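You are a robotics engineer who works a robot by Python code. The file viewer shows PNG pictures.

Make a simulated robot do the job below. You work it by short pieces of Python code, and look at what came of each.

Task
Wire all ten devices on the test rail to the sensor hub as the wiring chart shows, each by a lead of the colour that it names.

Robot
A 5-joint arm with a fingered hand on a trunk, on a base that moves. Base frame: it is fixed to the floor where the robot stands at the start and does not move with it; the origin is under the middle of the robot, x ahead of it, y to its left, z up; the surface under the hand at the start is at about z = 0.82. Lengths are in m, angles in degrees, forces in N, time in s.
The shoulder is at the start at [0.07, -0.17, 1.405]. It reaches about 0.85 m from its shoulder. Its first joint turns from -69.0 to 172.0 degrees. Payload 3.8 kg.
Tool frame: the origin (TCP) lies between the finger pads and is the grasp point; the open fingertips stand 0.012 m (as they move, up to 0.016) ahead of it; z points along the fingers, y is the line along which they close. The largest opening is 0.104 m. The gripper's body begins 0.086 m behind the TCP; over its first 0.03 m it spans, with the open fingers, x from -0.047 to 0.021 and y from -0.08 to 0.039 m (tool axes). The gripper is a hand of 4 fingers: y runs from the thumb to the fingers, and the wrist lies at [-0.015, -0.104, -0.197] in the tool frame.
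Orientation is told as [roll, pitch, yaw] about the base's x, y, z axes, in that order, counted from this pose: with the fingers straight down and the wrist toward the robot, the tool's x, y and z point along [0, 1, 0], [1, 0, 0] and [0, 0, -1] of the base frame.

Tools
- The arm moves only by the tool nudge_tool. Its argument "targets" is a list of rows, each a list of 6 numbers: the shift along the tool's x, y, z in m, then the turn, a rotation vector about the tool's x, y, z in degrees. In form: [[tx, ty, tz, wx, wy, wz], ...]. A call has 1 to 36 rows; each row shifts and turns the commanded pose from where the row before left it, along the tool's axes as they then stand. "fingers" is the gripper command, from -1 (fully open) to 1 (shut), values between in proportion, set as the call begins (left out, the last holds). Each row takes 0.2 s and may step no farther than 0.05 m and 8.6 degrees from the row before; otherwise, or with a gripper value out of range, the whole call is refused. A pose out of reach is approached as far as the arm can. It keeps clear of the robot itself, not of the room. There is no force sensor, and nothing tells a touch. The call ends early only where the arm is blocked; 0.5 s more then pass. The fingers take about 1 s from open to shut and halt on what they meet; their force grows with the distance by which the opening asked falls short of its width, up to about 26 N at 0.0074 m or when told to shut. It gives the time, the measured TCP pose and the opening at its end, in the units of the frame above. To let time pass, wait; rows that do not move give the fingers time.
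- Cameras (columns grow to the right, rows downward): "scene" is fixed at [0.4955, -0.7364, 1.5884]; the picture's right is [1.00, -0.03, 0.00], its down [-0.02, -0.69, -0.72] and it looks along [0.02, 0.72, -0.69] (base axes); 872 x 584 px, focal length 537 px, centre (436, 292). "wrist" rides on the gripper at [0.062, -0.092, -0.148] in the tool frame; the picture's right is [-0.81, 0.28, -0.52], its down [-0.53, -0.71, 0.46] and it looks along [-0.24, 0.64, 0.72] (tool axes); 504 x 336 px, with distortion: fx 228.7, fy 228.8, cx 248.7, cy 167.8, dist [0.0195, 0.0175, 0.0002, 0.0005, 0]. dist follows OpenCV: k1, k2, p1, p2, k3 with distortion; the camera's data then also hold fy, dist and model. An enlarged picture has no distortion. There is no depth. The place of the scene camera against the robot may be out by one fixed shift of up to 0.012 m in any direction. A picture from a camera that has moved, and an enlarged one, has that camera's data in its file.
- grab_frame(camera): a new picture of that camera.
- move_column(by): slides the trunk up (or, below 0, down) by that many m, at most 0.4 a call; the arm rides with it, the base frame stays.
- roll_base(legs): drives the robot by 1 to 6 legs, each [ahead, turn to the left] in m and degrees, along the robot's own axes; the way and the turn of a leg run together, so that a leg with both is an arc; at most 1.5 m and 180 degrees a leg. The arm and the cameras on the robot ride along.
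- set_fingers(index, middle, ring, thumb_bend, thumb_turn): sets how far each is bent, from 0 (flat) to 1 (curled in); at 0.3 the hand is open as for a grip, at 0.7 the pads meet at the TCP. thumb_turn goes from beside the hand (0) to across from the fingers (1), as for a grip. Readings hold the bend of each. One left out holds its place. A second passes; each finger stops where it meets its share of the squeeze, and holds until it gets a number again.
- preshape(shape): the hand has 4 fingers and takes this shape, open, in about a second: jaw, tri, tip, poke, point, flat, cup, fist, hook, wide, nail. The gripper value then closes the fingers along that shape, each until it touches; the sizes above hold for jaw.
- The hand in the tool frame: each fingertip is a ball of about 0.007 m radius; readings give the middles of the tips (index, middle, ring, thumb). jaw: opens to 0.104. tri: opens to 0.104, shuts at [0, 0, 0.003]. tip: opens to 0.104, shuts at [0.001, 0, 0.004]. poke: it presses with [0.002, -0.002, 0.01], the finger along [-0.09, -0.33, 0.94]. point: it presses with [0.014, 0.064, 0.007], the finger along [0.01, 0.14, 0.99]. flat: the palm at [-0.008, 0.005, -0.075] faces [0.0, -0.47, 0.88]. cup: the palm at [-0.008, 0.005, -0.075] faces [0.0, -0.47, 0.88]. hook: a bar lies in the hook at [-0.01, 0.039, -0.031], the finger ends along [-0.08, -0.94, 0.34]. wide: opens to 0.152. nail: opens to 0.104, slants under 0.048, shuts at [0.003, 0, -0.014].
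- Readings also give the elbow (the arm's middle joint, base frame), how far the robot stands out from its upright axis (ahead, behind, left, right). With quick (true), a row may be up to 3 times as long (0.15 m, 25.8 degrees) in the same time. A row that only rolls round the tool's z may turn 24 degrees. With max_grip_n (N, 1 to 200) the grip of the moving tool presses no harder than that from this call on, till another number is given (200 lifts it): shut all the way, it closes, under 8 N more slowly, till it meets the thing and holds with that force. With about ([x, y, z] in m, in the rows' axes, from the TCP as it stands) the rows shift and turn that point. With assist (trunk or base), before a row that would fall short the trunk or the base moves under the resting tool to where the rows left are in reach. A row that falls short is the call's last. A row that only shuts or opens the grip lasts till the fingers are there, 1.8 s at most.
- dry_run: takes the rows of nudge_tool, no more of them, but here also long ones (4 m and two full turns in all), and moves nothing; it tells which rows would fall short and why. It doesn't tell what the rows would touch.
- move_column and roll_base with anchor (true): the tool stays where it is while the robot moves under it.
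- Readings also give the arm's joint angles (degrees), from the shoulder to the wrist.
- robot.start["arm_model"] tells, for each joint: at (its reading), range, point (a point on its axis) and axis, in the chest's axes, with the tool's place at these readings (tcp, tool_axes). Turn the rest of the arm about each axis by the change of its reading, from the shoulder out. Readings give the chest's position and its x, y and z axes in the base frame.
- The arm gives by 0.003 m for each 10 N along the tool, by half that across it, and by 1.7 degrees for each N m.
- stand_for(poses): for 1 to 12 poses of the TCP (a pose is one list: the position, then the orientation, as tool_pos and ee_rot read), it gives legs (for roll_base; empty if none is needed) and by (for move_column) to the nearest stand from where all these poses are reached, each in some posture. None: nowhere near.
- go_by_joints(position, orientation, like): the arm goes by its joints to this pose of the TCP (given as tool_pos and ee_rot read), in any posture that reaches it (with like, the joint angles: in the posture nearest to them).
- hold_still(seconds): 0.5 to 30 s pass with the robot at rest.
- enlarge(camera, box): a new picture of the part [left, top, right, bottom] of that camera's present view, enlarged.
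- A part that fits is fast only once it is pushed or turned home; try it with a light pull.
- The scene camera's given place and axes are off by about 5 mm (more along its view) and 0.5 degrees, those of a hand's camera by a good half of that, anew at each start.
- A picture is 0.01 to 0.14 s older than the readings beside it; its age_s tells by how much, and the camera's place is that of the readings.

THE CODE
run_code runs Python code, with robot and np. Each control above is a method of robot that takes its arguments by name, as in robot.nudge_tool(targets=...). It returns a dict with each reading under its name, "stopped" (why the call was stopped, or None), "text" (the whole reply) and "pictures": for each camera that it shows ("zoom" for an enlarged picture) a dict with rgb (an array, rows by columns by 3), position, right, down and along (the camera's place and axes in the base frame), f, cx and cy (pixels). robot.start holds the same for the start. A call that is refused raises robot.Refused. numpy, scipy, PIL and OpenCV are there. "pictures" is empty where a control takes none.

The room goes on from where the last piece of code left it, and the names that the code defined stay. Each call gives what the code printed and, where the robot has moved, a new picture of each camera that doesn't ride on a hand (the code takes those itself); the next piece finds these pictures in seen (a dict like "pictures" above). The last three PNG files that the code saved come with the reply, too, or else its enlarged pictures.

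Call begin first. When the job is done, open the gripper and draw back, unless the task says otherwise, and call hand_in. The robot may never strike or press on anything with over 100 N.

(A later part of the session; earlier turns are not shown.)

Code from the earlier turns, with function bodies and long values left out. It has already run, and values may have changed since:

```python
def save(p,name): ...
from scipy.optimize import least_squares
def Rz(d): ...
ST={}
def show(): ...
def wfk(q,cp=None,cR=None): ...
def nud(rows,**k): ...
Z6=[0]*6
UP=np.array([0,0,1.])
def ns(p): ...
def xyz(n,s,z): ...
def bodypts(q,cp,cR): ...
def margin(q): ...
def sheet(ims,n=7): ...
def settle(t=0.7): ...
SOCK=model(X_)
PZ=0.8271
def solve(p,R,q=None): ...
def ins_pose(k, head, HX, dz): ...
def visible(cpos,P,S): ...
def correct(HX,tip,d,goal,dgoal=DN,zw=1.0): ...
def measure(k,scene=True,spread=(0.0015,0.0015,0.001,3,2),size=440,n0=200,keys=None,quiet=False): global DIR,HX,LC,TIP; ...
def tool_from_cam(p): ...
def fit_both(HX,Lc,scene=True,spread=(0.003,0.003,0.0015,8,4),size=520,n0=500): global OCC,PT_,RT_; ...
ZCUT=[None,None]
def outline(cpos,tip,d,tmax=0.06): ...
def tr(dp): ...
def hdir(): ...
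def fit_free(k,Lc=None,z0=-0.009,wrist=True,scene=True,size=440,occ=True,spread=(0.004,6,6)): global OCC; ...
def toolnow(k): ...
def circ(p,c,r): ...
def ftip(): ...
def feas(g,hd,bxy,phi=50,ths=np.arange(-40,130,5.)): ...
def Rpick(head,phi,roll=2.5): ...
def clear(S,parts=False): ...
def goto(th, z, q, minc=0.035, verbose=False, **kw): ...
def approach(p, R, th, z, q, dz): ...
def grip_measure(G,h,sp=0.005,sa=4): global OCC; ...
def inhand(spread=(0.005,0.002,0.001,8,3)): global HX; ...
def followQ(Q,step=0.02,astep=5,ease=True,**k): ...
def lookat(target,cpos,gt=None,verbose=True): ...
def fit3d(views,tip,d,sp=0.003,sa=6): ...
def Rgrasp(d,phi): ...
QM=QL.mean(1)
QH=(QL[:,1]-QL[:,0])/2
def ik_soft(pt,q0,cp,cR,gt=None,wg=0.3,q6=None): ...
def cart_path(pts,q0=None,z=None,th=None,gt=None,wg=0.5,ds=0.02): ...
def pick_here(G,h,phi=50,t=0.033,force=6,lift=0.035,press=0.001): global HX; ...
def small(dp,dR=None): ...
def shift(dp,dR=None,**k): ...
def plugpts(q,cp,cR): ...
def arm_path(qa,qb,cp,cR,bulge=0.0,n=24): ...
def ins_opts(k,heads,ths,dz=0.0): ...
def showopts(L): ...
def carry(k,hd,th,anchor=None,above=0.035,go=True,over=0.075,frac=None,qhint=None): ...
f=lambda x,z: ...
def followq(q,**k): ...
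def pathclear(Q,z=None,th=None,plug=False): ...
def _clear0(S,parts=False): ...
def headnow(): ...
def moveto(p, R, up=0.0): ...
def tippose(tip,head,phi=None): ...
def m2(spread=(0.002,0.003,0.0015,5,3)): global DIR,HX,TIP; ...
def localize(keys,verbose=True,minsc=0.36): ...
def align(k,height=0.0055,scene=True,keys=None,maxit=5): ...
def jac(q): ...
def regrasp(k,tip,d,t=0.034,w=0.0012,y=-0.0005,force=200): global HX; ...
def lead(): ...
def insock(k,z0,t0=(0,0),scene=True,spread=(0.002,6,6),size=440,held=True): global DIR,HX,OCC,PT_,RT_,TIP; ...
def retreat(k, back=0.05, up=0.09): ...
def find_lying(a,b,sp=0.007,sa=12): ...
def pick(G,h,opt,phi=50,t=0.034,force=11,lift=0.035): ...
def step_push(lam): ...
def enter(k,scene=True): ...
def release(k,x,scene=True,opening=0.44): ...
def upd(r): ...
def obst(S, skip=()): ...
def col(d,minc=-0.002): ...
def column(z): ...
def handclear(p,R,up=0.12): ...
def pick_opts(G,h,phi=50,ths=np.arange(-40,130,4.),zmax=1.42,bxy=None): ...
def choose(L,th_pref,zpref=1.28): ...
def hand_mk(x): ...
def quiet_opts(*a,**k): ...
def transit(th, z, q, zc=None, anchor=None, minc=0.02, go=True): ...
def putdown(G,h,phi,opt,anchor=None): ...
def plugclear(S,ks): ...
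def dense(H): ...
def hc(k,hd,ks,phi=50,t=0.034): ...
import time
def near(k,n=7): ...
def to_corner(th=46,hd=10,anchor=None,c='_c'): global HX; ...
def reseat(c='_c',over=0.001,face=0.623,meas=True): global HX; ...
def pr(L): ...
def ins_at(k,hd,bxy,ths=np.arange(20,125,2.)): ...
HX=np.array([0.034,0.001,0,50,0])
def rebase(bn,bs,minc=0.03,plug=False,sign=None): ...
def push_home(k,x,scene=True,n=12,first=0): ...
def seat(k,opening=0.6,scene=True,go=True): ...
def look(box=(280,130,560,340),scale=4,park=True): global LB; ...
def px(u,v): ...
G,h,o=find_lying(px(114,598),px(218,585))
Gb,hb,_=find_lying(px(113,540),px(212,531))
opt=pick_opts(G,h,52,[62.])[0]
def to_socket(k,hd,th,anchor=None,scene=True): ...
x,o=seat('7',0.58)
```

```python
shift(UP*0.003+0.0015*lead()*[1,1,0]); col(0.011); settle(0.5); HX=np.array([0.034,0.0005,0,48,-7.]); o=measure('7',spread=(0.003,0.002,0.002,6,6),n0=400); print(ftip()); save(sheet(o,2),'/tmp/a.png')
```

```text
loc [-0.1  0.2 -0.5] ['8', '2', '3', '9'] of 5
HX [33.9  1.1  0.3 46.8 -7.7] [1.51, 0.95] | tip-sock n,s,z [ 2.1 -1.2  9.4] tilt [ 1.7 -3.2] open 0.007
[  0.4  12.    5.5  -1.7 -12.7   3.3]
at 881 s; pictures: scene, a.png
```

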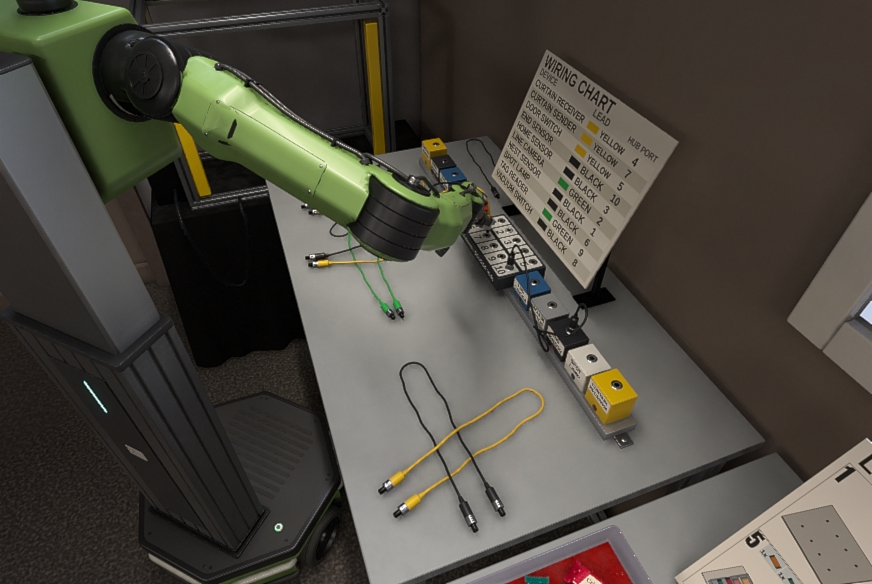

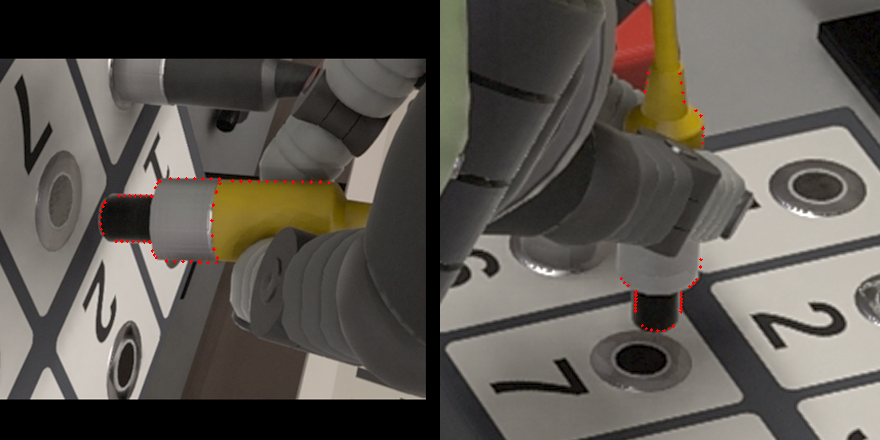

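```python
def to_socket(k,hd,th,anchor=None,scene=True):
    carry(k,hd,th,anchor=anchor,over=0.085); nud([Z6],fingers=1,max_grip_n=200); settle(0.5); ZCUT[1]=None; o2=measure(k,scene=scene,spread=(0.002,0.002,0.0015,6,5),n0=300); return align(k,height=0.004,scene=scene) or o2
def enter(k,scene=True):
    global HX
    for i in range(3):
        keep=HX.copy(); z0=(TIP-SOCK[k])[2]; col(-z0-0.003); settle(0.5); x,o=insock(k,0.002,(0,0),scene=scene,spread=(0.002,5,5))
        if x[0]>0.0018: break
        print('  not in; again'); col(0.007); settle(0.5); HX=keep; o=measure(k,scene=scene,quiet=True); o=align(k,height=0.004,scene=scene) or o
    else: return np.zeros(5),o
    shift(-UP*0.004-0.0012*lead()*[1,1,0]); settle(0.5)
    return insock(k,0.0055,x[1:3],scene=scene,spread=(0.002,5,5))
o=align('7',height=0.004)
x,o2=seat('7',0.58); save(sheet(o+o2,len(o+o2)),'/tmp/a.png')
```

```text
HX [33.9  1.  -0.2 47.1 -6.3] [1.31, 0.86] | tip-sock n,s,z [-1.3  0.7  3.9] tilt [-0.2  1.2] open 0.007
HX [33.7  0.8 -0.4 47.1 -6.9] [1.35, 0.81] | tip-sock n,s,z [-0.5 -0.3  4.2] tilt [-0.2  0.7] open 0.007
HX [33.5  0.4 -0.8 46.8 -6. ] [1.34, 0.83] | tip-sock n,s,z [-0.5 -0.1  4.2] tilt [0.  1.6] open 0.007
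7 depth 0.9 tilt n 0.6 s -1.1 [0.9, 0.59] HX [32.6  0.4 -0.4 46.6 -8.8] tool [-2.7 -0.2 34.4] [  0.4  12.    5.5  -3.9 -10.4   2.3]
  not in; again
HX [34.   0.2 -0.5 48.7 -5.7] [1.25, 0.76] | tip-sock n,s,z [-1.7  0.4  3.4] tilt [-1.8  1.8] open 0.005
HX [34.3  0.6 -0.2 48.6 -5.2] [1.26, 0.95] | tip-sock n,s,z [0.2 0.4 4.5] tilt [-0.1  0.6] open 0.005
7 depth 3.2 tilt n 1.5 s -4.2 [1.0, 0.49] HX [ 34.9   0.3   0.7  47.4 -10.3] tool [-3.4  1.3 34.4] [  3.   11.8   5.1  -2.3 -10.2   3.1]
7 depth 4.8 tilt n 0.4 s -1.6 [0.87, 0.39] HX [32.5  1.2  0.  48.3 -7.6] tool [-3.9  0.1 30.4] [  0.9  11.4   4.8  -2.8 -10.8   3.9]
7 depth 6.0 tilt n -1.4 s -1.9 [0.79, 0.33] HX [33.   1.8  1.5 50.1 -7.7] tool [-3.1 -1.4 29.7] [  1.6  11.8   5.1  -2.7 -11.1   3.2]
7 depth 5.9 tilt n -0.3 s 0.4 [0.81, 0.28] HX [32.3  1.2  1.  49.  -5.7] tool [-3.2 -1.8 29. ] [  1.6  11.8   5.1  -2.7 -11.1   3.2]
7 depth 6.0 tilt n -0.7 s 1.2 [0.77, 0.3] HX [32.1  0.9  0.6 49.1 -4.8] tool [-2.8 -1.8 28.7] [  0.   12.5   4.5  -2.7 -11.1   3.2]
7 depth 7.4 tilt n -2.6 s -1.8 [0.78, 0.35] HX [32.4  1.9  1.7 51.9 -7.2] tool [-2.8 -1.7 27.8] [  0.   12.5   4.5  -2.7 -11.1   3.2]
7 depth 7.3 tilt n -1.8 s -1.5 [0.77, 0.36] HX [32.2  1.9  1.7 51.1 -6.9] tool [-3.  -1.8 27.6] [  0.   12.5   4.5  -2.7 -11.1   3.2]
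7 depth 7.9 tilt n -1.8 s -2.0 [0.76, 0.36] HX [32.2  2.   1.8 51.2 -7.6] tool [-3.2 -1.7 27. ] [  0.   12.5   4.5  -4.2 -10.    2.3]
7 depth 9.8 tilt n -2.0 s 0.2 [0.67, 0.4] HX [32.4  1.6  1.6 51.  -5.3] tool [-2.7 -2.4 25.3] [  0.   12.5   4.5  -3.4 -10.5   3.3]
7 depth 11.1 tilt n -1.2 s 0.5 [0.64, 0.33] HX [32.5  1.2  1.4 50.2 -5.1] tool [-2.8 -2.4 24.1] [ -0.6  13.5   5.5  -3.4 -10.5   3.3]
7 depth 11.8 tilt n -1.0 s -0.8 [0.63, 0.36] HX [32.5  1.8  1.8 50.2 -6.4] tool [-3.4 -2.3 23.4] [  0.3  12.4   4.9  -3.4 -10.5   3.3]
7 depth 11.3 tilt n -0.8 s 1.0 [0.85, 0.47] HX [31.3 -0.6  3.7 50.  -4.2] tool [-0.9 -4.6 22.6] [ -0.6  18.2   4.2  -1.3 -19.    2.3]
at 909 s; pictures: scene
```

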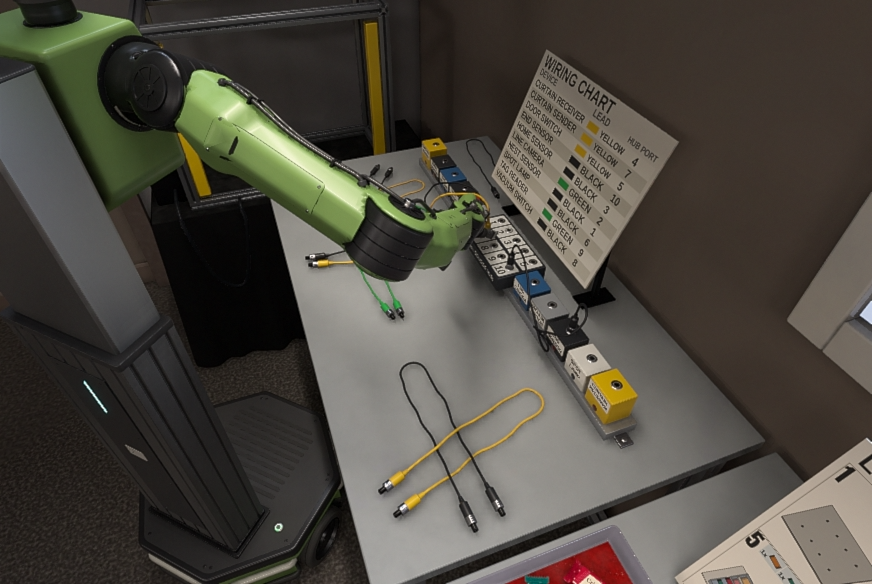

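```python
save(sheet(o2[-2:],2),'/tmp/b.png'); retreat('7'); look((280,130,620,560),3)
```

```text
followq short [-47. 101. 112.   0.  80.] want [-50. 110. 115.   0. 100.]
at 923 s; pictures: scene, b.png, a.png
```

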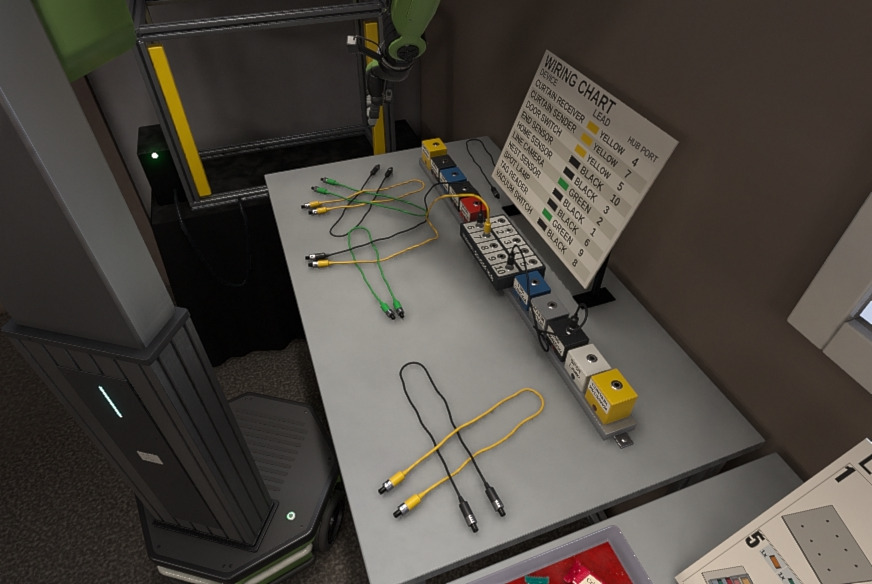

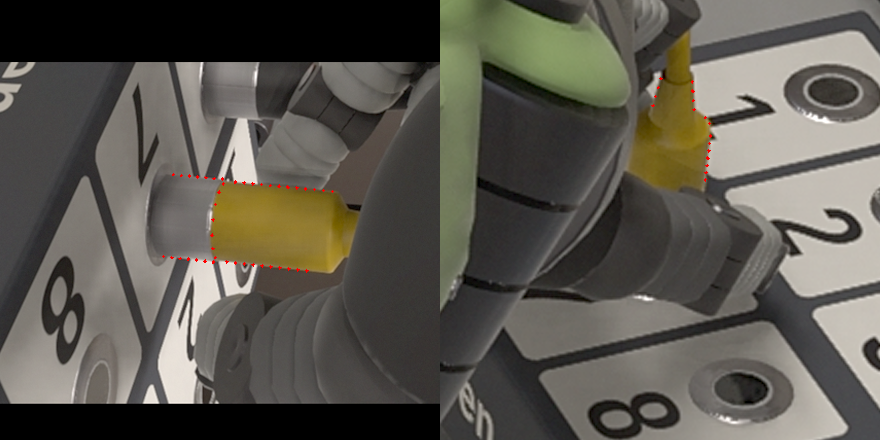

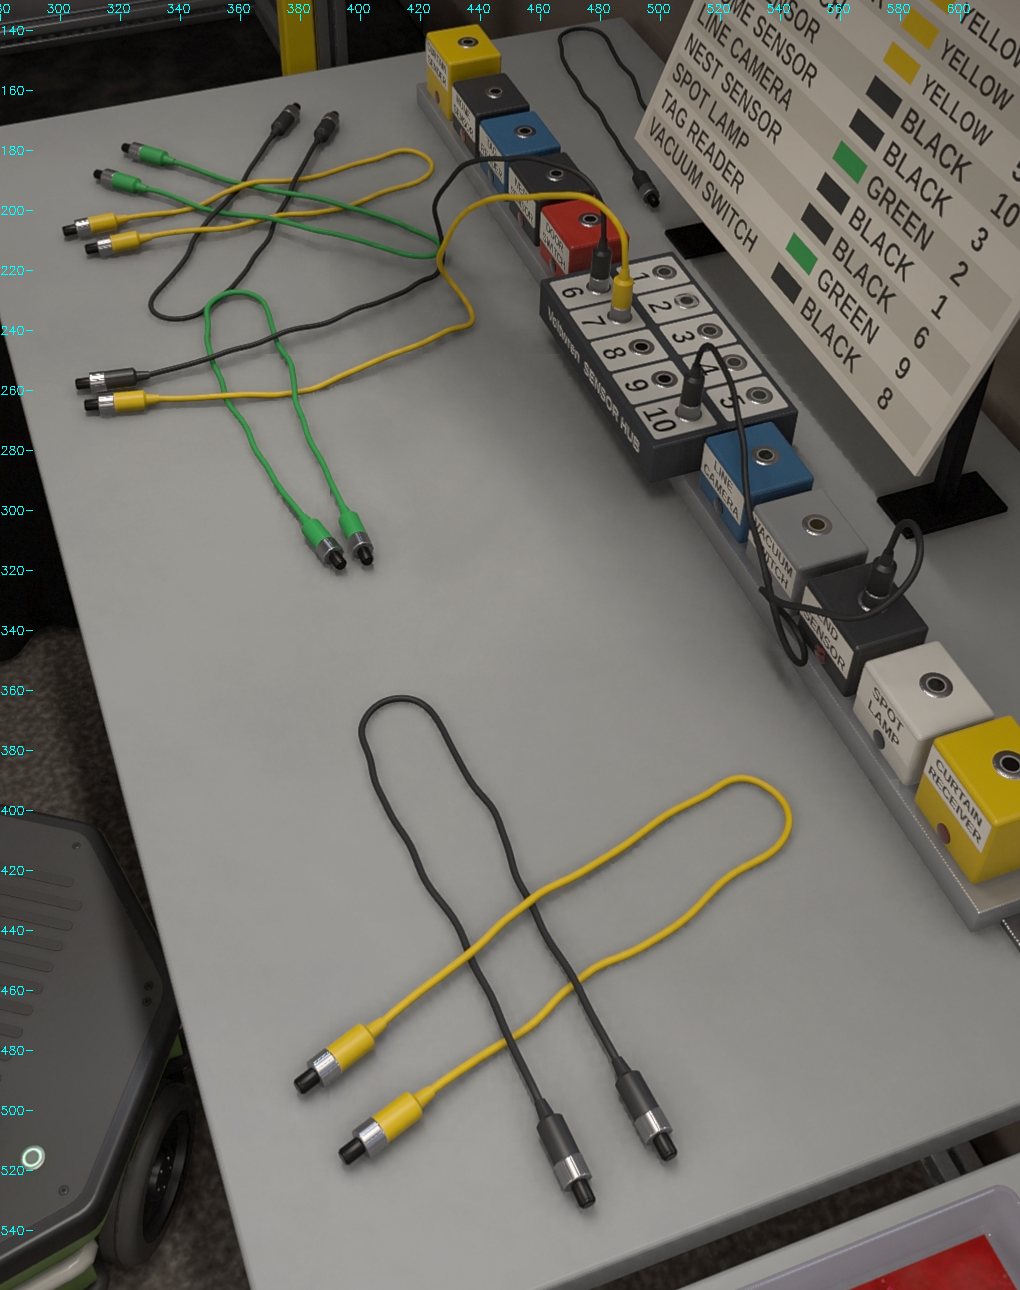

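```python
import io,contextlib
def qopts(*a,**k):
    with contextlib.redirect_stdout(io.StringIO()): return pick_opts(*a,**k)
def fmap(G,phis=(50,70,90,-70,-50),bxy=None,ths=np.arange(-60,150,4.)):
    print('      '+''.join('%-6d'%h for h in range(-180,180,60)).replace('  ',' ',0))
    for phi in phis:
        s=''
        for h in range(-180,180,10):
            L=[o for o in qopts(G,h,phi,ths,bxy=bxy) if o[3]>0.6]; m=max([margin(o[2]) for o in L],default=0); s+='.' if not L else('#' if m>12 and len(L)>2 else '+')
        print('%4d  '%phi+s)
t0=time.time()
for n_,s_ in((0.31,-0.46),(0.39,-0.55),(0.48,-0.25),(0.40,-0.15),(0.45,-0.05)):
    print(n_,s_); fmap(xyz(n_,s_,PZ))
print(time.time()-t0)
```

```text
0.31 -0.46
      -180  -120  -60   0     60    120   
  50  ........+..++++##++..#+########++...
  70  .............+++#################++.
  90  ++.......+...+.+++++#####+#########+
 -70  +++##################+........+...++
 -50  +.++######+.#+########++...........+
0.39 -0.55
      -180  -120  -60   0     60    120   
  50  ........+......+###+#++#######......
  70  ...........+++++###############++...
  90  ...........++++++++#####++########++
 -70  +##################++...........++++
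 -50  +++###################+.............
0.48 -0.25
      -180  -120  -60   0     60    120   
  50  ..........+++..+++#++...#+########++
  70  ++........+.....+++################+
  90  ##+++............+++++######+#######
 -70  ..+.++##################+.........+.
 -50  ...+++++#####+.#+########++.........
0.4 -0.15
      -180  -120  -60   0     60    120   
  50  +................+#.....++.########+
  70  +++++.++.............+....+++#######
  90  ###++++.+...........++####+++#+###+#
 -70  .....++###+...#.+##+##+++++..++.....
 -50  ........+#+.....+.+#####+++++.......
0.45 -0.05
      -180  -120  -60   0     60    120   
  50  +++.......+.......+##.....+.########
  70  ##+++...+...........+++#+..+#+######
  90  ###+++++..+..........+++#####+######
 -70  ......++#####++#++########++........
 -50  .+......++##+....+.+######++++......
43.57062005996704
at 923 s; pictures: none, as the robot has not moved
```

```python
def best(L): 
    L=[o for o in L if o[3]>0.6]; return (len(L),int(max([margin(o[2]) for o in L],default=0)))
def relay_opts(G,h,targets,heads,phis=(130,120,110,-50,-60,-70,-130,-110,50,70,90,-90),ths=np.arange(-60,150,4.)):
    ok={phi:best(qopts(G,h,phi,ths)) for phi in phis}; print('pick',{k:v for k,v in ok.items() if v[0]})
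    for n_,s_ in targets:
        T=xyz(n_,s_,PZ)
        for hh in heads:
            b=best(qopts(T,hh,50,ths))
            if b[0]<2 or b[1]<8: continue
            r={phi:best(qopts(T,hh,phi,ths)) for phi in phis if ok[phi][0]}; r={k:v for k,v in r.items() if v[0]}
            if r: print((n_,s_),hh,'normal',b,'put',r)
G,h,o=find_lying(px(298,1090),px(385,1022)); save(o[0],'/tmp/a.png')
relay_opts(G,h,[(0.54,-0.16),(0.52,-0.2)],range(80,141,15))
```

```text
plug [ 0.3147 -0.4656  0.8271] head -141.2 [1.82]
pick {130: (5, 12), 120: (2, 8), 110: (1, 4), -50: (2, 15), -60: (3, 22), -70: (3, 30), -130: (1, 17), -110: (6, 44), -90: (5, 45)}
(0.54, -0.16) 95 normal (4, 32) put {130: (5, 32), 120: (5, 35), 110: (6, 41), -50: (1, 4)}
(0.54, -0.16) 110 normal (7, 30) put {130: (9, 26), 120: (11, 33), 110: (7, 40)}
(0.54, -0.16) 125 normal (13, 28) put {130: (6, 22), 120: (7, 29), 110: (3, 39), -130: (1, 16)}
(0.54, -0.16) 140 normal (11, 21) put {120: (4, 30), 110: (6, 33)}
(0.52, -0.2) 80 normal (2, 34) put {130: (3, 26), 120: (3, 26), 110: (4, 35), -50: (2, 6), -60: (1, 5)}
(0.52, -0.2) 95 normal (6, 33) put {130: (5, 31), 120: (7, 34), 110: (7, 38)}
(0.52, -0.2) 110 normal (7, 27) put {130: (13, 23), 120: (11, 31), 110: (5, 39), -130: (1, 5), -110: (1, 5)}
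(0.52, -0.2) 125 normal (13, 26) put {130: (5, 17), 120: (3, 22), 110: (3, 39)}
(0.52, -0.2) 140 normal (12, 20) put {120: (6, 35), 110: (10, 15)}
at 923 s; pictures: a.png
```

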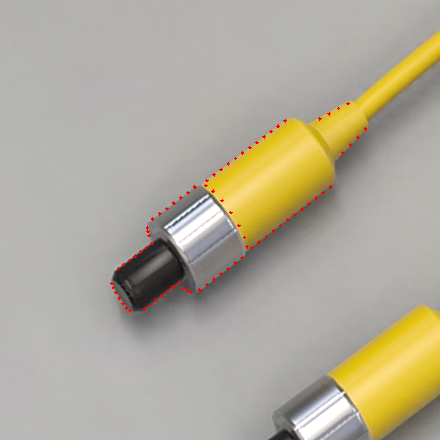

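```python
def pq(L):
    for o in L: print('  th %d z %.3f'%(o[0],o[1]),np.round(o[2]),'m %d g %.1f'%(margin(o[2]),o[3]))
T=xyz(0.535,-0.18,PZ)
pq(qopts(G,h,130,np.arange(-60,150,3.))); print(); pq(qopts(T,110,130,np.arange(-60,150,4.)))
```

```text
th 9 z 1.181 [-55. 108.  87.  56. -11.] m 11 g 2.0
  th 12 z 1.203 [-57. 104.  84.  56. -13.] m 9 g 2.2
  th 15 z 1.222 [-59. 100.  82.  56. -15.] m 7 g 2.4
  th 18 z 1.238 [-60.  96.  80.  56. -17.] m 5 g 2.5
  th 21 z 1.252 [-62.  92.  78.  57. -19.] m 4 g 2.6
  th 63 z 1.325 [-61.  45.  30.  86. -30.] m 4 g 4.8

  th 60 z 1.204 [ -18.   53.  123. -105.   43.] m 9 g 2.2
  th 64 z 1.244 [-26.  55. 118. -99.  52.] m 15 g 2.5
  th 68 z 1.277 [-32.  55. 114. -94.  59.] m 20 g 2.8
  th 72 z 1.304 [-37.  55. 110. -90.  65.] m 25 g 3.0
  th 76 z 1.328 [-41.  54. 105. -86.  71.] m 25 g 3.1
  th 80 z 1.348 [-44.  53. 101. -82.  75.] m 22 g 3.2
  th 84 z 1.366 [-47.  51.  97. -79.  79.] m 19 g 3.3
  th 88 z 1.382 [-49.  50.  93. -75.  83.] m 17 g 3.4
  th 92 z 1.397 [-50.  48.  89. -72.  86.] m 15 g 3.4
  th 96 z 1.410 [-52.  45.  85. -69.  89.] m 14 g 3.4
at 923 s; pictures: none, as the robot has not moved
```

```python
def dirpath(oa,ob,phi,n=9):
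    a,d=hand_mk(np.array([0.03,0,0,phi,0])); out=[]
    for t in np.linspace(0,1,n):
        R=wfk(oa[2]+(ob[2]-oa[2])*t,ST['cp'],Rz(oa[0]+(ob[0]-oa[0])*t))[1]; w=R@d; out.append((int(np.degrees(np.arctan2(w[1],w[0]))),int(np.degrees(np.arcsin(w[2]))),int(np.degrees(np.arcsin(R[2,2])))))
    print(out)
oa=qopts(G,h,130,[10.])[0]; ob=qopts(T,110,130,[70.])[0]; dirpath(oa,ob,130)
```

```text
[(-141, 0, -49), (-153, 1, -51), (-167, 1, -50), (178, 0, -49), (164, 0, -48), (149, 0, -48), (136, 0, -49), (122, 0, -49), (109, 0, -49)]
at 923 s; pictures: none, as the robot has not moved
```

```python
o=pick(G,h,oa,phi=130,t=0.032); HX[1]=0.0025; HX[2]=0; show(); save(sheet(o,len(o)),'/tmp/a.png')
```

```text
pick offset [ -2.6  -0.7 -18.3] head -141.1 [1.61]
 pick offset [-0.  -0.3 -5.1] head -141.1 [1.53]
HX [ 30.9   2.6   1.1 132.4  -1.3] [1.83] open 0.011 [  1.   13.    3.8   0.7 -12.5   3.4]
t 942.1 p [0.4448, -0.3443, 0.8641] e [-40.0, 2.4, 128.6] q [-55.7 106.   85.8  55.5 -11.7] chest [-0.0084, -0.0135, 1.225] th 10.00 open 0.011
at 942 s; pictures: scene, a.png
```

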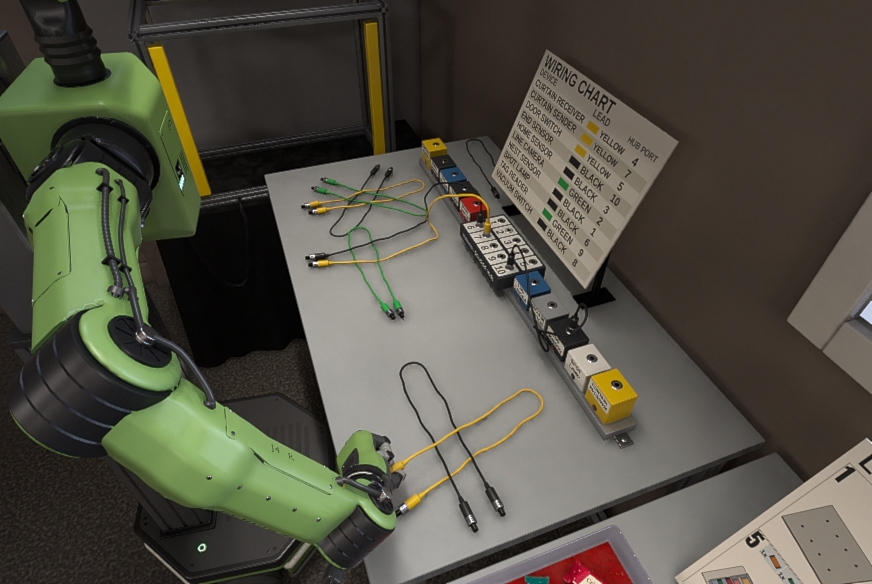

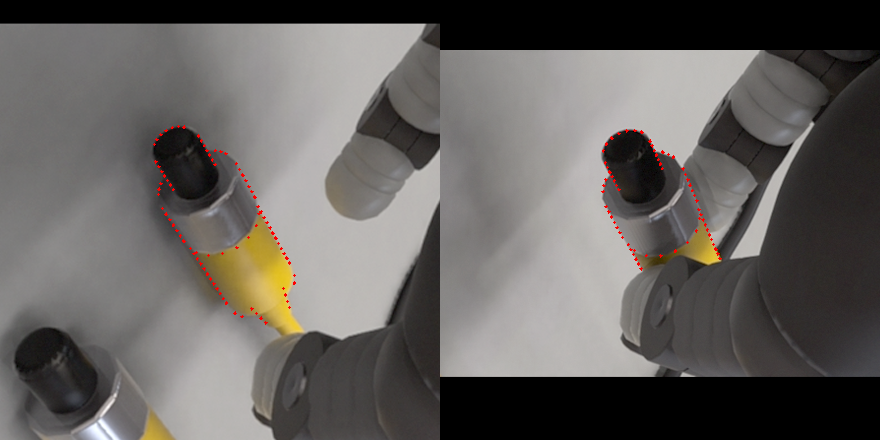

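```python
def mixed_path(qa,qb,cp,tha,thb,bulge=0.0,n=24,via=None):
    pa,pb=wfk(qa,cp,Rz(tha))[0],wfk(qb,cp,Rz(thb))[0]; Q=[qa]; dq=np.zeros(5); v=np.zeros(3) if via is None else np.r_[(via-(pa+pb)/2)[:2],0]
    for t in np.linspace(0,1,n+1)[1:]:
        ql=qa+(qb-qa)*t; pt=pa+(pb-pa)*t+(UP*bulge+v)*4*t*(1-t); cR=Rz(tha+(thb-tha)*t)
        f=lambda x:np.r_[(wfk(ql+x,cp,cR)[0]-pt)*[40,40,100],x*0.04,(x-dq)*0.05,np.maximum(np.abs(ql+x-QM)-(QH-3),0)*2]
        dq=least_squares(f,dq,method='lm').x if t<0.999 else np.zeros(5); Q.append(ql+dq)
    return Q
def transit(th,z,q,zc=None,anchor=None,minc=0.02,go=True,dth=13,via=None):
    bxy=ST['cp'][:2]; qa=ST['q'].copy(); th0=ST['th']; cp=np.r_[bxy,zc]; m=0 if abs(th-th0)<1.5 else int(np.ceil(abs(th-th0)/dth)); n=24 if m==0 else 2*m*max(2,int(np.ceil(12/m))); best=None
    for bulge in(0,0.04,0.08):
        Q=mixed_path(qa,q,cp,th0,th if m else th0,bulge,n,via); steps=[]; C=[]; i0=0; t=th0
        for j in range(m):
            i=int((j+0.5)*n/m); t1=th0+(th-th0)*(j+1)/m; steps+=[('q',Q[i0+1:i+1]),('th',t1)]; C+=[(x,t) for x in Q[i0:i+1]]+[(Q[i],u) for u in np.linspace(t,t1,5)]; i0=i; t=t1
        steps.append(('q',Q[i0+1:])); C+=[(x,t) for x in Q[i0:]]
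        P=np.array([wfk(x,cp,Rz(u))[0] for x,u in C]); mc=min(clear(np.vstack([bodypts(x,cp,Rz(u)),plugpts(x,cp,Rz(u))])).min() for x,u in C)
        if best is None or mc>best[0]+0.003: best=(mc,steps,P)
        if mc>0.035: break
    mc,steps,P=best; far=0 if anchor is None else np.linalg.norm(P-anchor,axis=1).max(); print(' transit: zc %.3f turns %d clear %.3f far %.2f'%(zc,m,mc,far),'n %.2f..%.2f s %.2f..%.2f z %.2f..%.2f'%tuple(np.c_[ns(P).min(0),ns(P).max(0)].ravel())); assert mc>minc
    if not go: return
    if abs(zc-ST['cp'][2])>0.003: column(zc)
    for k,v in steps:
        if k=='th': upd(robot.roll_base(legs=[[0,float(v-ST['th'])]]))
        elif len(v): followQ(v,step=0.025,astep=6)
    if np.abs(ST['q']-q).max()>2.5: print('  short',np.round(ST['q']-q)); followq(q,minc=0.01,step=0.02)
putdown(T,110,130,ob,anchor=xyz(0.33,-0.51,PZ)); look((280,130,620,560),3)
```

```text
transit: zc 1.391 turns 5 clear 0.053 far 0.46 n 0.29..0.56 s -0.47..-0.12 z 0.92..1.03
at 981 s; pictures: scene, a.png
```

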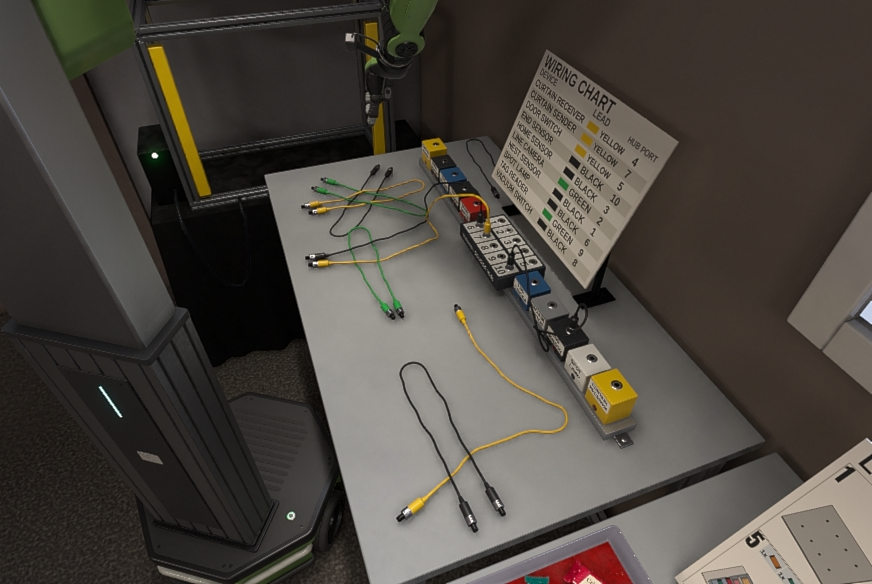

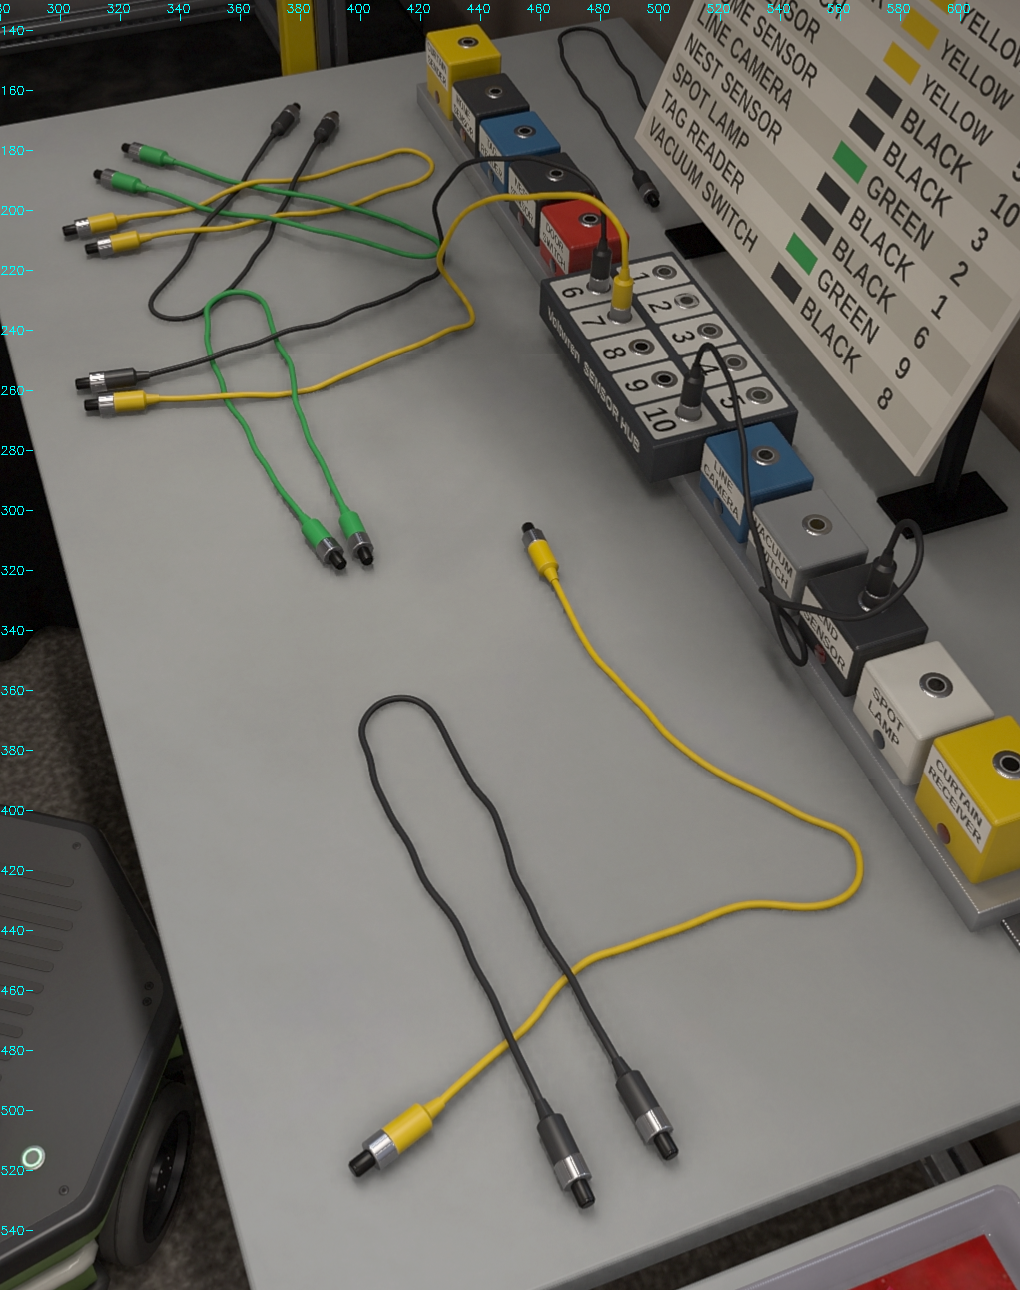

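```python
Ga,ha,o=find_lying(px(586,1204),px(540,1100)); Gb,hb,o2=find_lying(px(672,1158),px(620,1058)); save(sheet(o+o2,2),'/tmp/a.png')
relay_opts(Gb,hb,[(0.45,-0.27),(0.40,-0.3),(0.45,-0.19)],list(range(50,181,15)),phis=(130,110,-50,-60,-70,-80,-130,-110,-90,70,90))
```

```text
plug [ 0.3945 -0.5454  0.8271] head -68.7 [1.77]
plug [ 0.4397 -0.5384  0.8271] head -66.0 [1.71]
pick {-50: (6, 50), -60: (9, 24), -70: (13, 21), -80: (14, 23), -110: (9, 15), -90: (13, 20), 70: (1, 9), 90: (1, 8)}
(0.45, -0.27) 50 normal (2, 10) put {-50: (16, 16), -60: (7, 14), -70: (3, 11), -80: (1, 8), 70: (4, 21), 90: (5, 39)}
(0.45, -0.27) 80 normal (4, 33) put {70: (6, 17), 90: (5, 37)}
(0.45, -0.27) 95 normal (6, 27) put {70: (6, 22), 90: (3, 25)}
(0.45, -0.27) 110 normal (9, 25) put {70: (7, 17), 90: (10, 17)}
(0.45, -0.27) 125 normal (11, 22) put {70: (9, 16), 90: (9, 17)}
(0.45, -0.27) 140 normal (12, 16) put {-90: (1, 5), 70: (12, 16), 90: (9, 14)}
(0.45, -0.27) 155 normal (12, 11) put {-60: (1, 6), -110: (1, 5), 70: (15, 13), 90: (10, 14)}
(0.4, -0.3) 50 normal (3, 22) put {-50: (8, 13), -60: (4, 9), -70: (1, 6), 70: (2, 13), 90: (7, 34)}
(0.4, -0.3) 80 normal (5, 30) put {70: (5, 23), 90: (4, 31)}
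(0.4, -0.3) 95 normal (7, 24) put {70: (7, 22), 90: (4, 17)}
(0.4, -0.3) 110 normal (10, 21) put {70: (8, 17), 90: (7, 16)}
(0.4, -0.3) 125 normal (13, 21) put {70: (10, 17), 90: (8, 14)}
(0.4, -0.3) 140 normal (14, 15) put {70: (12, 13), 90: (9, 15)}
(0.4, -0.3) 155 normal (6, 10) put {70: (10, 13), 90: (11, 15)}
(0.45, -0.19) 65 normal (2, 17) put {-50: (7, 12), -60: (3, 10), -70: (2, 8), -80: (1, 5), 70: (3, 10), 90: (7, 30)}
(0.45, -0.19) 95 normal (5, 27) put {70: (4, 20), 90: (3, 28)}
(0.45, -0.19) 110 normal (8, 24) put {70: (7, 20), 90: (4, 15)}
(0.45, -0.19) 125 normal (9, 19) put {70: (9, 18), 90: (8, 20)}
(0.45, -0.19) 140 normal (12, 19) put {70: (9, 15), 90: (9, 16)}
(0.45, -0.19) 155 normal (13, 12) put {70: (12, 14), 90: (10, 17)}
(0.45, -0.19) 170 normal (4, 8) put {-110: (1, 4), 70: (10, 14), 90: (10, 13)}
at 981 s; pictures: a.png
```

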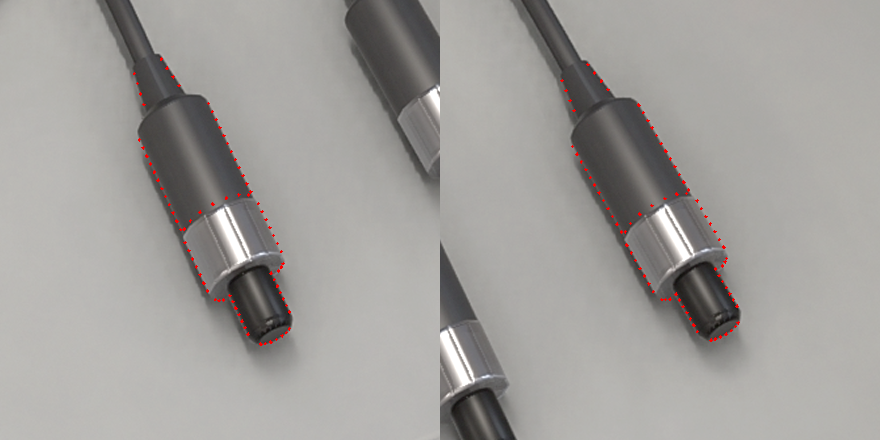

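```python
for phi in(50,60,70,90):
    print(phi); pq(qopts(Gb,hb,phi,np.arange(-60,100,1.5)))
print('mirror'); pq(qopts(Gb,hb,-50,np.arange(-60,100,4.)))
T=xyz(0.42,-0.29,PZ); print('put'); pq(qopts(T,48,-50,np.arange(-60,130,4.))); 
for hh in(40,45,50,55,60,65,70): print(hh,[best(qopts(T,hh,phi,np.arange(-60,130,2.))) for phi in(50,55,60)])
```

```text
50
60
70
  th 25 z 1.302 [  31.   36.   43. -107.  161.] m 7 g 1.1
  th 27 z 1.327 [  33.   35.   35. -101.  162.] m 10 g 1.7
  th 28 z 1.344 [ 34.  36.  28. -95. 162.] m 9 g 2.5
90
  th 19 z 1.259 [  52.   34.   22. -108.  142.] m 7 g 2.0
mirror
  th -8 z 1.208 [ 22.   8.  91. -64. -46.] m 31 g 0.9
  th -4 z 1.283 [ 17.  12.  83. -51. -41.] m 35 g 3.6
  th 24 z 1.215 [-57. 105. 105. -48.  81.] m 8 g 3.3
  th 24 z 1.322 [-16.  48.  88. -42.  12.] m 50 g 4.7
  th 28 z 1.235 [-49.  89. 104. -47.  66.] m 16 g 2.2
  th 28 z 1.297 [-27.  59.  94. -44.  29.] m 39 g 2.6
put
  th 24 z 1.180 [-50. 107. 104.  36.  -4.] m 15 g 1.9
  th 28 z 1.213 [-54. 101. 101.  36.  -8.] m 11 g 2.2
  th 32 z 1.240 [-57.  96.  98.  36. -11.] m 9 g 2.4
  th 36 z 1.264 [-59.  90.  95.  37. -14.] m 7 g 2.5
  th 40 z 1.284 [-60.  85.  91.  39. -17.] m 5 g 2.6
  th 44 z 1.301 [-61.  80.  88.  40. -19.] m 4 g 2.7
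  th 68 z 1.377 [-61.  52.  62.  56. -27.] m 4 g 2.8
  th 72 z 1.386 [-60.  47.  56.  60. -28.] m 5 g 2.9
  th 76 z 1.395 [-58.  43.  49.  64. -29.] m 7 g 2.9
  th 80 z 1.402 [-56.  40.  41.  69. -29.] m 9 g 3.3
  th 84 z 1.406 [-53.  36.  32.  74. -29.] m 12 g 4.1
40 [(0, 0), (0, 0), (2, 6)]
45 [(3, 9), (0, 0), (1, 7)]
50 [(9, 31), (9, 15), (3, 12)]
55 [(3, 30), (11, 38), (24, 32)]
60 [(0, 0), (2, 31), (11, 43)]
65 [(1, 17), (2, 14), (2, 11)]
70 [(5, 34), (3, 24), (4, 22)]
at 981 s; pictures: none, as the robot has not moved
```

```python
T=xyz(0.44,-0.275,PZ); oa=max(qopts(Gb,hb,-50,[27.]),key=lambda o:o[1]); ob=qopts(T,55,-50,[27.]); pq([oa]+ob); ob=ob[0]; dirpath(oa,ob,-50)
for hh in(45,50,55,60,65): print(hh,[best(qopts(T,hh,phi,np.arange(-60,130,2.))) for phi in(50,55,60)])
o=pick(Gb,hb,oa,phi=-50,t=0.032); HX[1]=0.0025; HX[2]=0; save(sheet(o,len(o)),'/tmp/b.png')
assert ST['r']['opening']>0.005
putdown(T,55,-50,ob,anchor=Ga); look((340,260,620,560),3)
```

```text
th 27 z 1.305 [-23.  56.  92. -43.  24.] m 42 g 3.4
  th 27 z 1.171 [-51. 109. 100.  42.  -5.] m 15 g 1.8
[(-65, 0, -49), (-51, 4, -45), (-37, 7, -42), (-21, 9, -40), (-5, 9, -39), (9, 8, -41), (25, 5, -43), (40, 2, -46), (54, 0, -49)]
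45 [(0, 0), (0, 0), (2, 8)]
50 [(13, 17), (1, 5), (1, 11)]
55 [(6, 39), (13, 34), (6, 20)]
60 [(0, 0), (4, 44), (15, 42)]
65 [(1, 12), (1, 10), (8, 45)]
 pick offset [  0.5  -2.1 -17.7] head -67.3 [1.11]
 pick offset [ 1.1  0.1 -6.2] head -67.1 [1.06]
HX [ 29.4   2.8   2.1 -37.9  13. ] [0.94] open 0.0081 [  0.1  13.5   3.8  -0.3 -12.    3.2]
 transit: zc 1.406 turns 0 clear 0.091 far 0.36 n 0.44..0.46 s -0.54..-0.28 z 0.93..1.07
at 1027 s; pictures: scene, b.png, a.png
```

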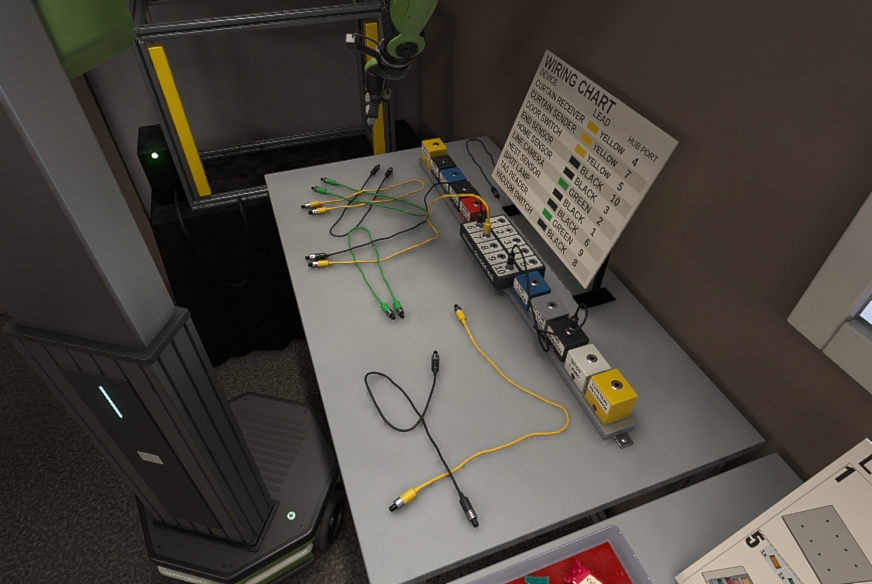

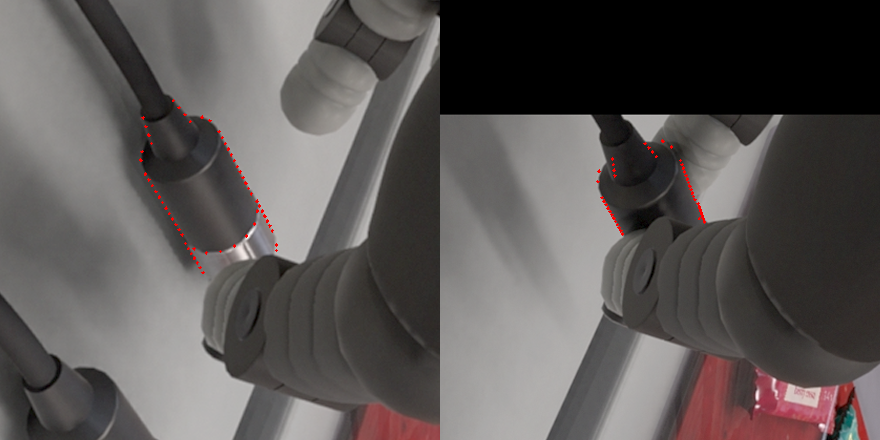

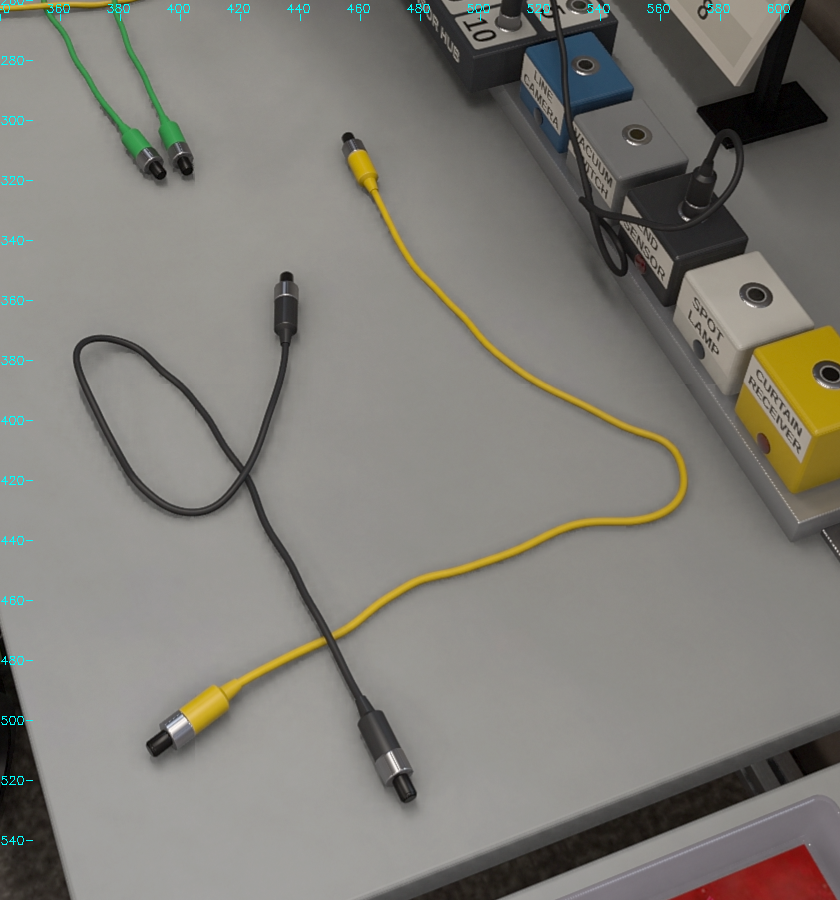

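```python
def choose2(L,th_pref):
    return min(L,key=lambda o:abs(o[0]-th_pref)/60+max(1.21-o[1],0)*12+max(o[1]-1.38,0)*10+max(14-margin(o[2]),0)*0.1+max(1.2-o[3],0)*2+max(o[3]-3.5,0)*0.3)
def grab(a,b,th_pref=55,phis=(50,54,58),t=0.034,ths=np.arange(-40,150,2.),go=True):
    global GP,hP
    GP,hP,o=find_lying(a,b); best_=None
    for phi in phis:
        L=qopts(GP,hP,phi,ths)
        if not L: continue
        c=choose2(L,th_pref); sc=min(margin(c[2]),12)+min(c[3],1.2)*10-abs(phi-phis[0])*0.4
        if best_ is None or sc>best_[0]: best_=(sc,phi,c)
    save(o[0],'/tmp/a.png'); assert best_,'no pick'; _,phi,opt=best_; print('phi',phi); pq([opt])
    if not go: return o
    o=pick(GP,hP,opt,phi=phi,t=t); HX[1]=0.0025; HX[2]=0; save(sheet(o,len(o)),'/tmp/a.png'); assert ST['r']['opening']>0.004; return o[-1:]
def carry(k,hd,th,anchor=None,above=0.035,go=True,over=0.075,qhint=None,via=None):
    L=ins_opts(k,[hd],[th]); assert L,'no posture'; o=L[0] if qhint is None else min(L,key=lambda o:np.abs(o['q']-qhint).max())
    zc=min(1.48,max(ST['cp'][2]+0.92-ST['p'][2],o['z']+over)); transit(th,o['z'],o['q'],zc,anchor,minc=0.012,go=go,via=via)
    if not go: return
    p,R=ins_pose(k,hd,HX,0); q,z=solve(p,R,o['q'])
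    if np.abs(q-ST['q']).max()>0.4: followQ([q])
    column(z+above); settle(0.5)
o=grab(px(287,272),px(286,345),50)
o+=to_corner(th=54,anchor=Ga); save(sheet(o,len(o)),'/tmp/a.png')
```

```text
plug [ 0.4442 -0.2816  0.8271] head 87.6 [2.24]
phi 50
  th 40 z 1.363 [-39.  49.  88.   1. 106.] m 26 g 1.6
 pick offset [  0.1  -0.8 -17.5] head 86.8 [1.33]
 pick offset [-0.3 -0.5 -4.7] head 86.8 [1.61]
HX [32.3  2.7  0.2 47.5  0. ] [1.79] open 0.0137 [  1.1  11.9   4.7   0.4 -13.4   1.8]
 transit: zc 1.446 turns 2 clear 0.080 far 0.48 n 0.44..0.60 s -0.28..-0.15 z 0.92..1.02
  loc [0.6 1.2 0. ] ['LC', '5'] of 2
HX [32.4  2.5 -0.  50.4  2.2] [1.26, 0.66] | tip-sock n,s,z [-0.4  0.9 27.5] tilt [-1.  2.] open 0.0135
at 1059 s; pictures: scene, a.png
```

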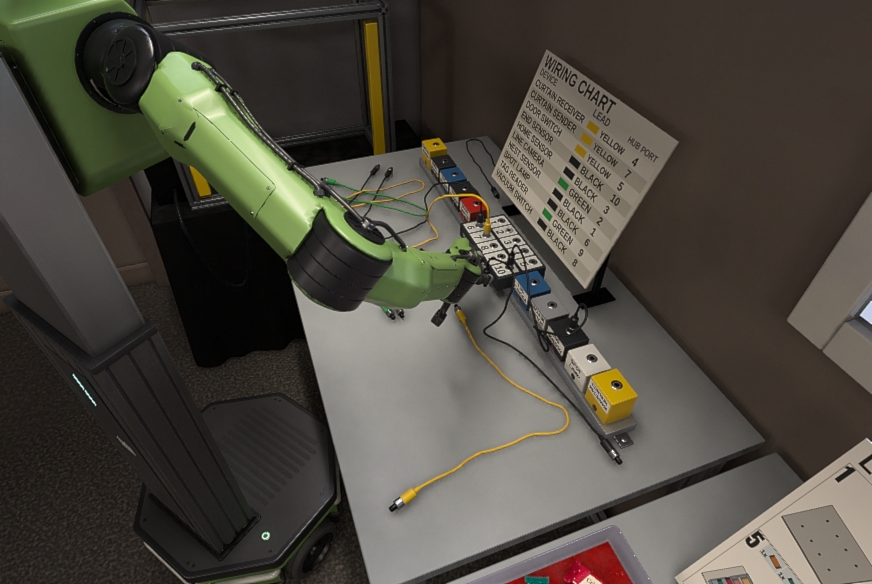

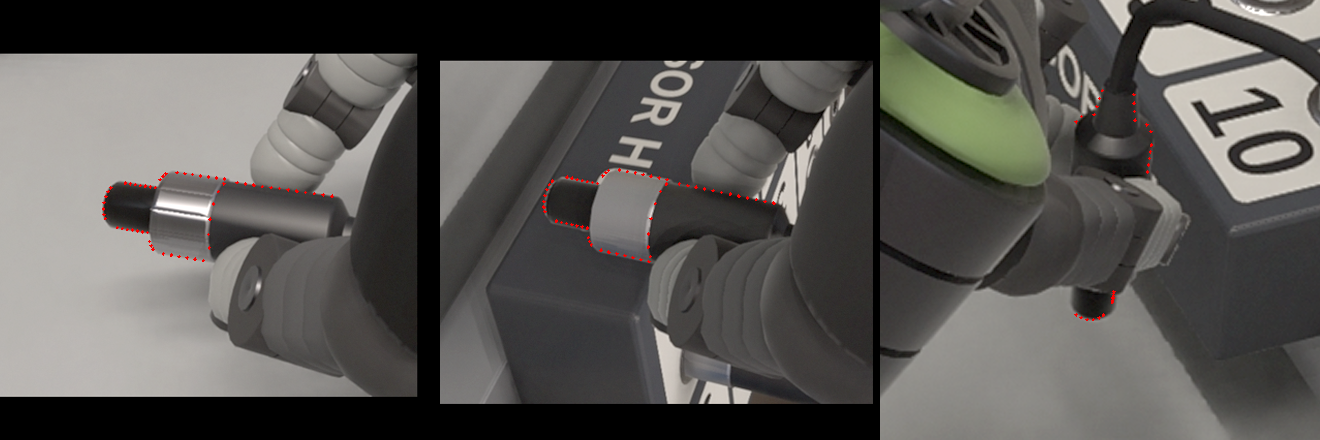

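```python
o=reseat(over=0.0017)[1:]
assert HX[1]<0.0019
o2=to_socket('8',8,62); save(sheet(o+o2,4),'/tmp/b.png')
x,o=seat('8',0.58); save(sheet(o,4),'/tmp/a.png')
```

```text
reseat 13.7 6.3
  loc [ 0.7  0.1 -0.5] ['LC', '5'] of 2
HX [32.5 -0.8 -0.3 48.6  0.9] [1.29, 0.66] | tip-sock n,s,z [ 1.9  1.2 30.9] tilt [1.1 1.1] open 0.0131
 transit: zc 1.377 turns 1 clear 0.040 far 0.00 n 0.60..0.66 s -0.15..-0.04 z 0.95..1.01
  loc [0.6 1.6 0.7] ['8', '9', '3', '4', '1', '5'] of 6
HX [33.8 -0.5 -0.3 34.1 -0.7] [1.32, 0.97] | tip-sock n,s,z [ 9.5 -0.2 34. ] tilt [14.8  0.7] open 0.0101
HX [34.6 -1.  -0.2 35.2  1.8] [1.4, 1.02] | tip-sock n,s,z [-1.4  0.2 11.5] tilt [-1.2  2.1] open 0.0102
HX [34.2 -1.  -0.3 34.3  1.3] [1.26, 0.83] | tip-sock n,s,z [0.2 0.4 4.1] tilt [ 1.2 -0.1] open 0.0103
8 depth 1.3 tilt n 2.4 s 0.2 [0.97, 0.48] HX [32.9 -2.  -1.1 33.   1.5] tool [-1.1  1.2 34.7] [  2.2  12.    3.6   1.2 -12.9   2.5]
  not in; again
HX [34.3 -1.3 -0.5 34.2  2.4] [1.34, 0.82] | tip-sock n,s,z [0.2 1.1 3.6] tilt [1.2 0.9] open 0.0099
HX [34.6 -0.9 -0.2 34.1  2.3] [1.22, 0.76] | tip-sock n,s,z [0.6 0.9 3.4] tilt [1.3 0.9] open 0.0099
HX [34.5 -1.1 -0.3 34.1  2.2] [1.31, 0.71] | tip-sock n,s,z [ 0.5 -0.5  2.8] tilt [1.2 0.8] open 0.0099
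HX [34.7 -0.8 -0.1 34.5  1.8] [1.23, 0.71] | tip-sock n,s,z [ 0.1 -0.3  2.2] tilt [0.8 0.4] open 0.0099
8 depth 2.0 tilt n 1.6 s -0.1 [0.99, 0.49] HX [34.2 -1.4 -0.4 33.8  1.3] tool [-1.3  0.7 35.3] [  1.8  12.3   4.2   1.2 -12.9   2.5]
8 depth 3.4 tilt n 3.4 s -0.1 [0.86, 0.31] HX [32.7 -1.1  0.2 32.2  1. ] tool [-2.5  0.  32.4] [  0.8  11.9   3.5   0.5 -10.9   1.7]
at 1093 s; pictures: scene, b.png, a.png
```

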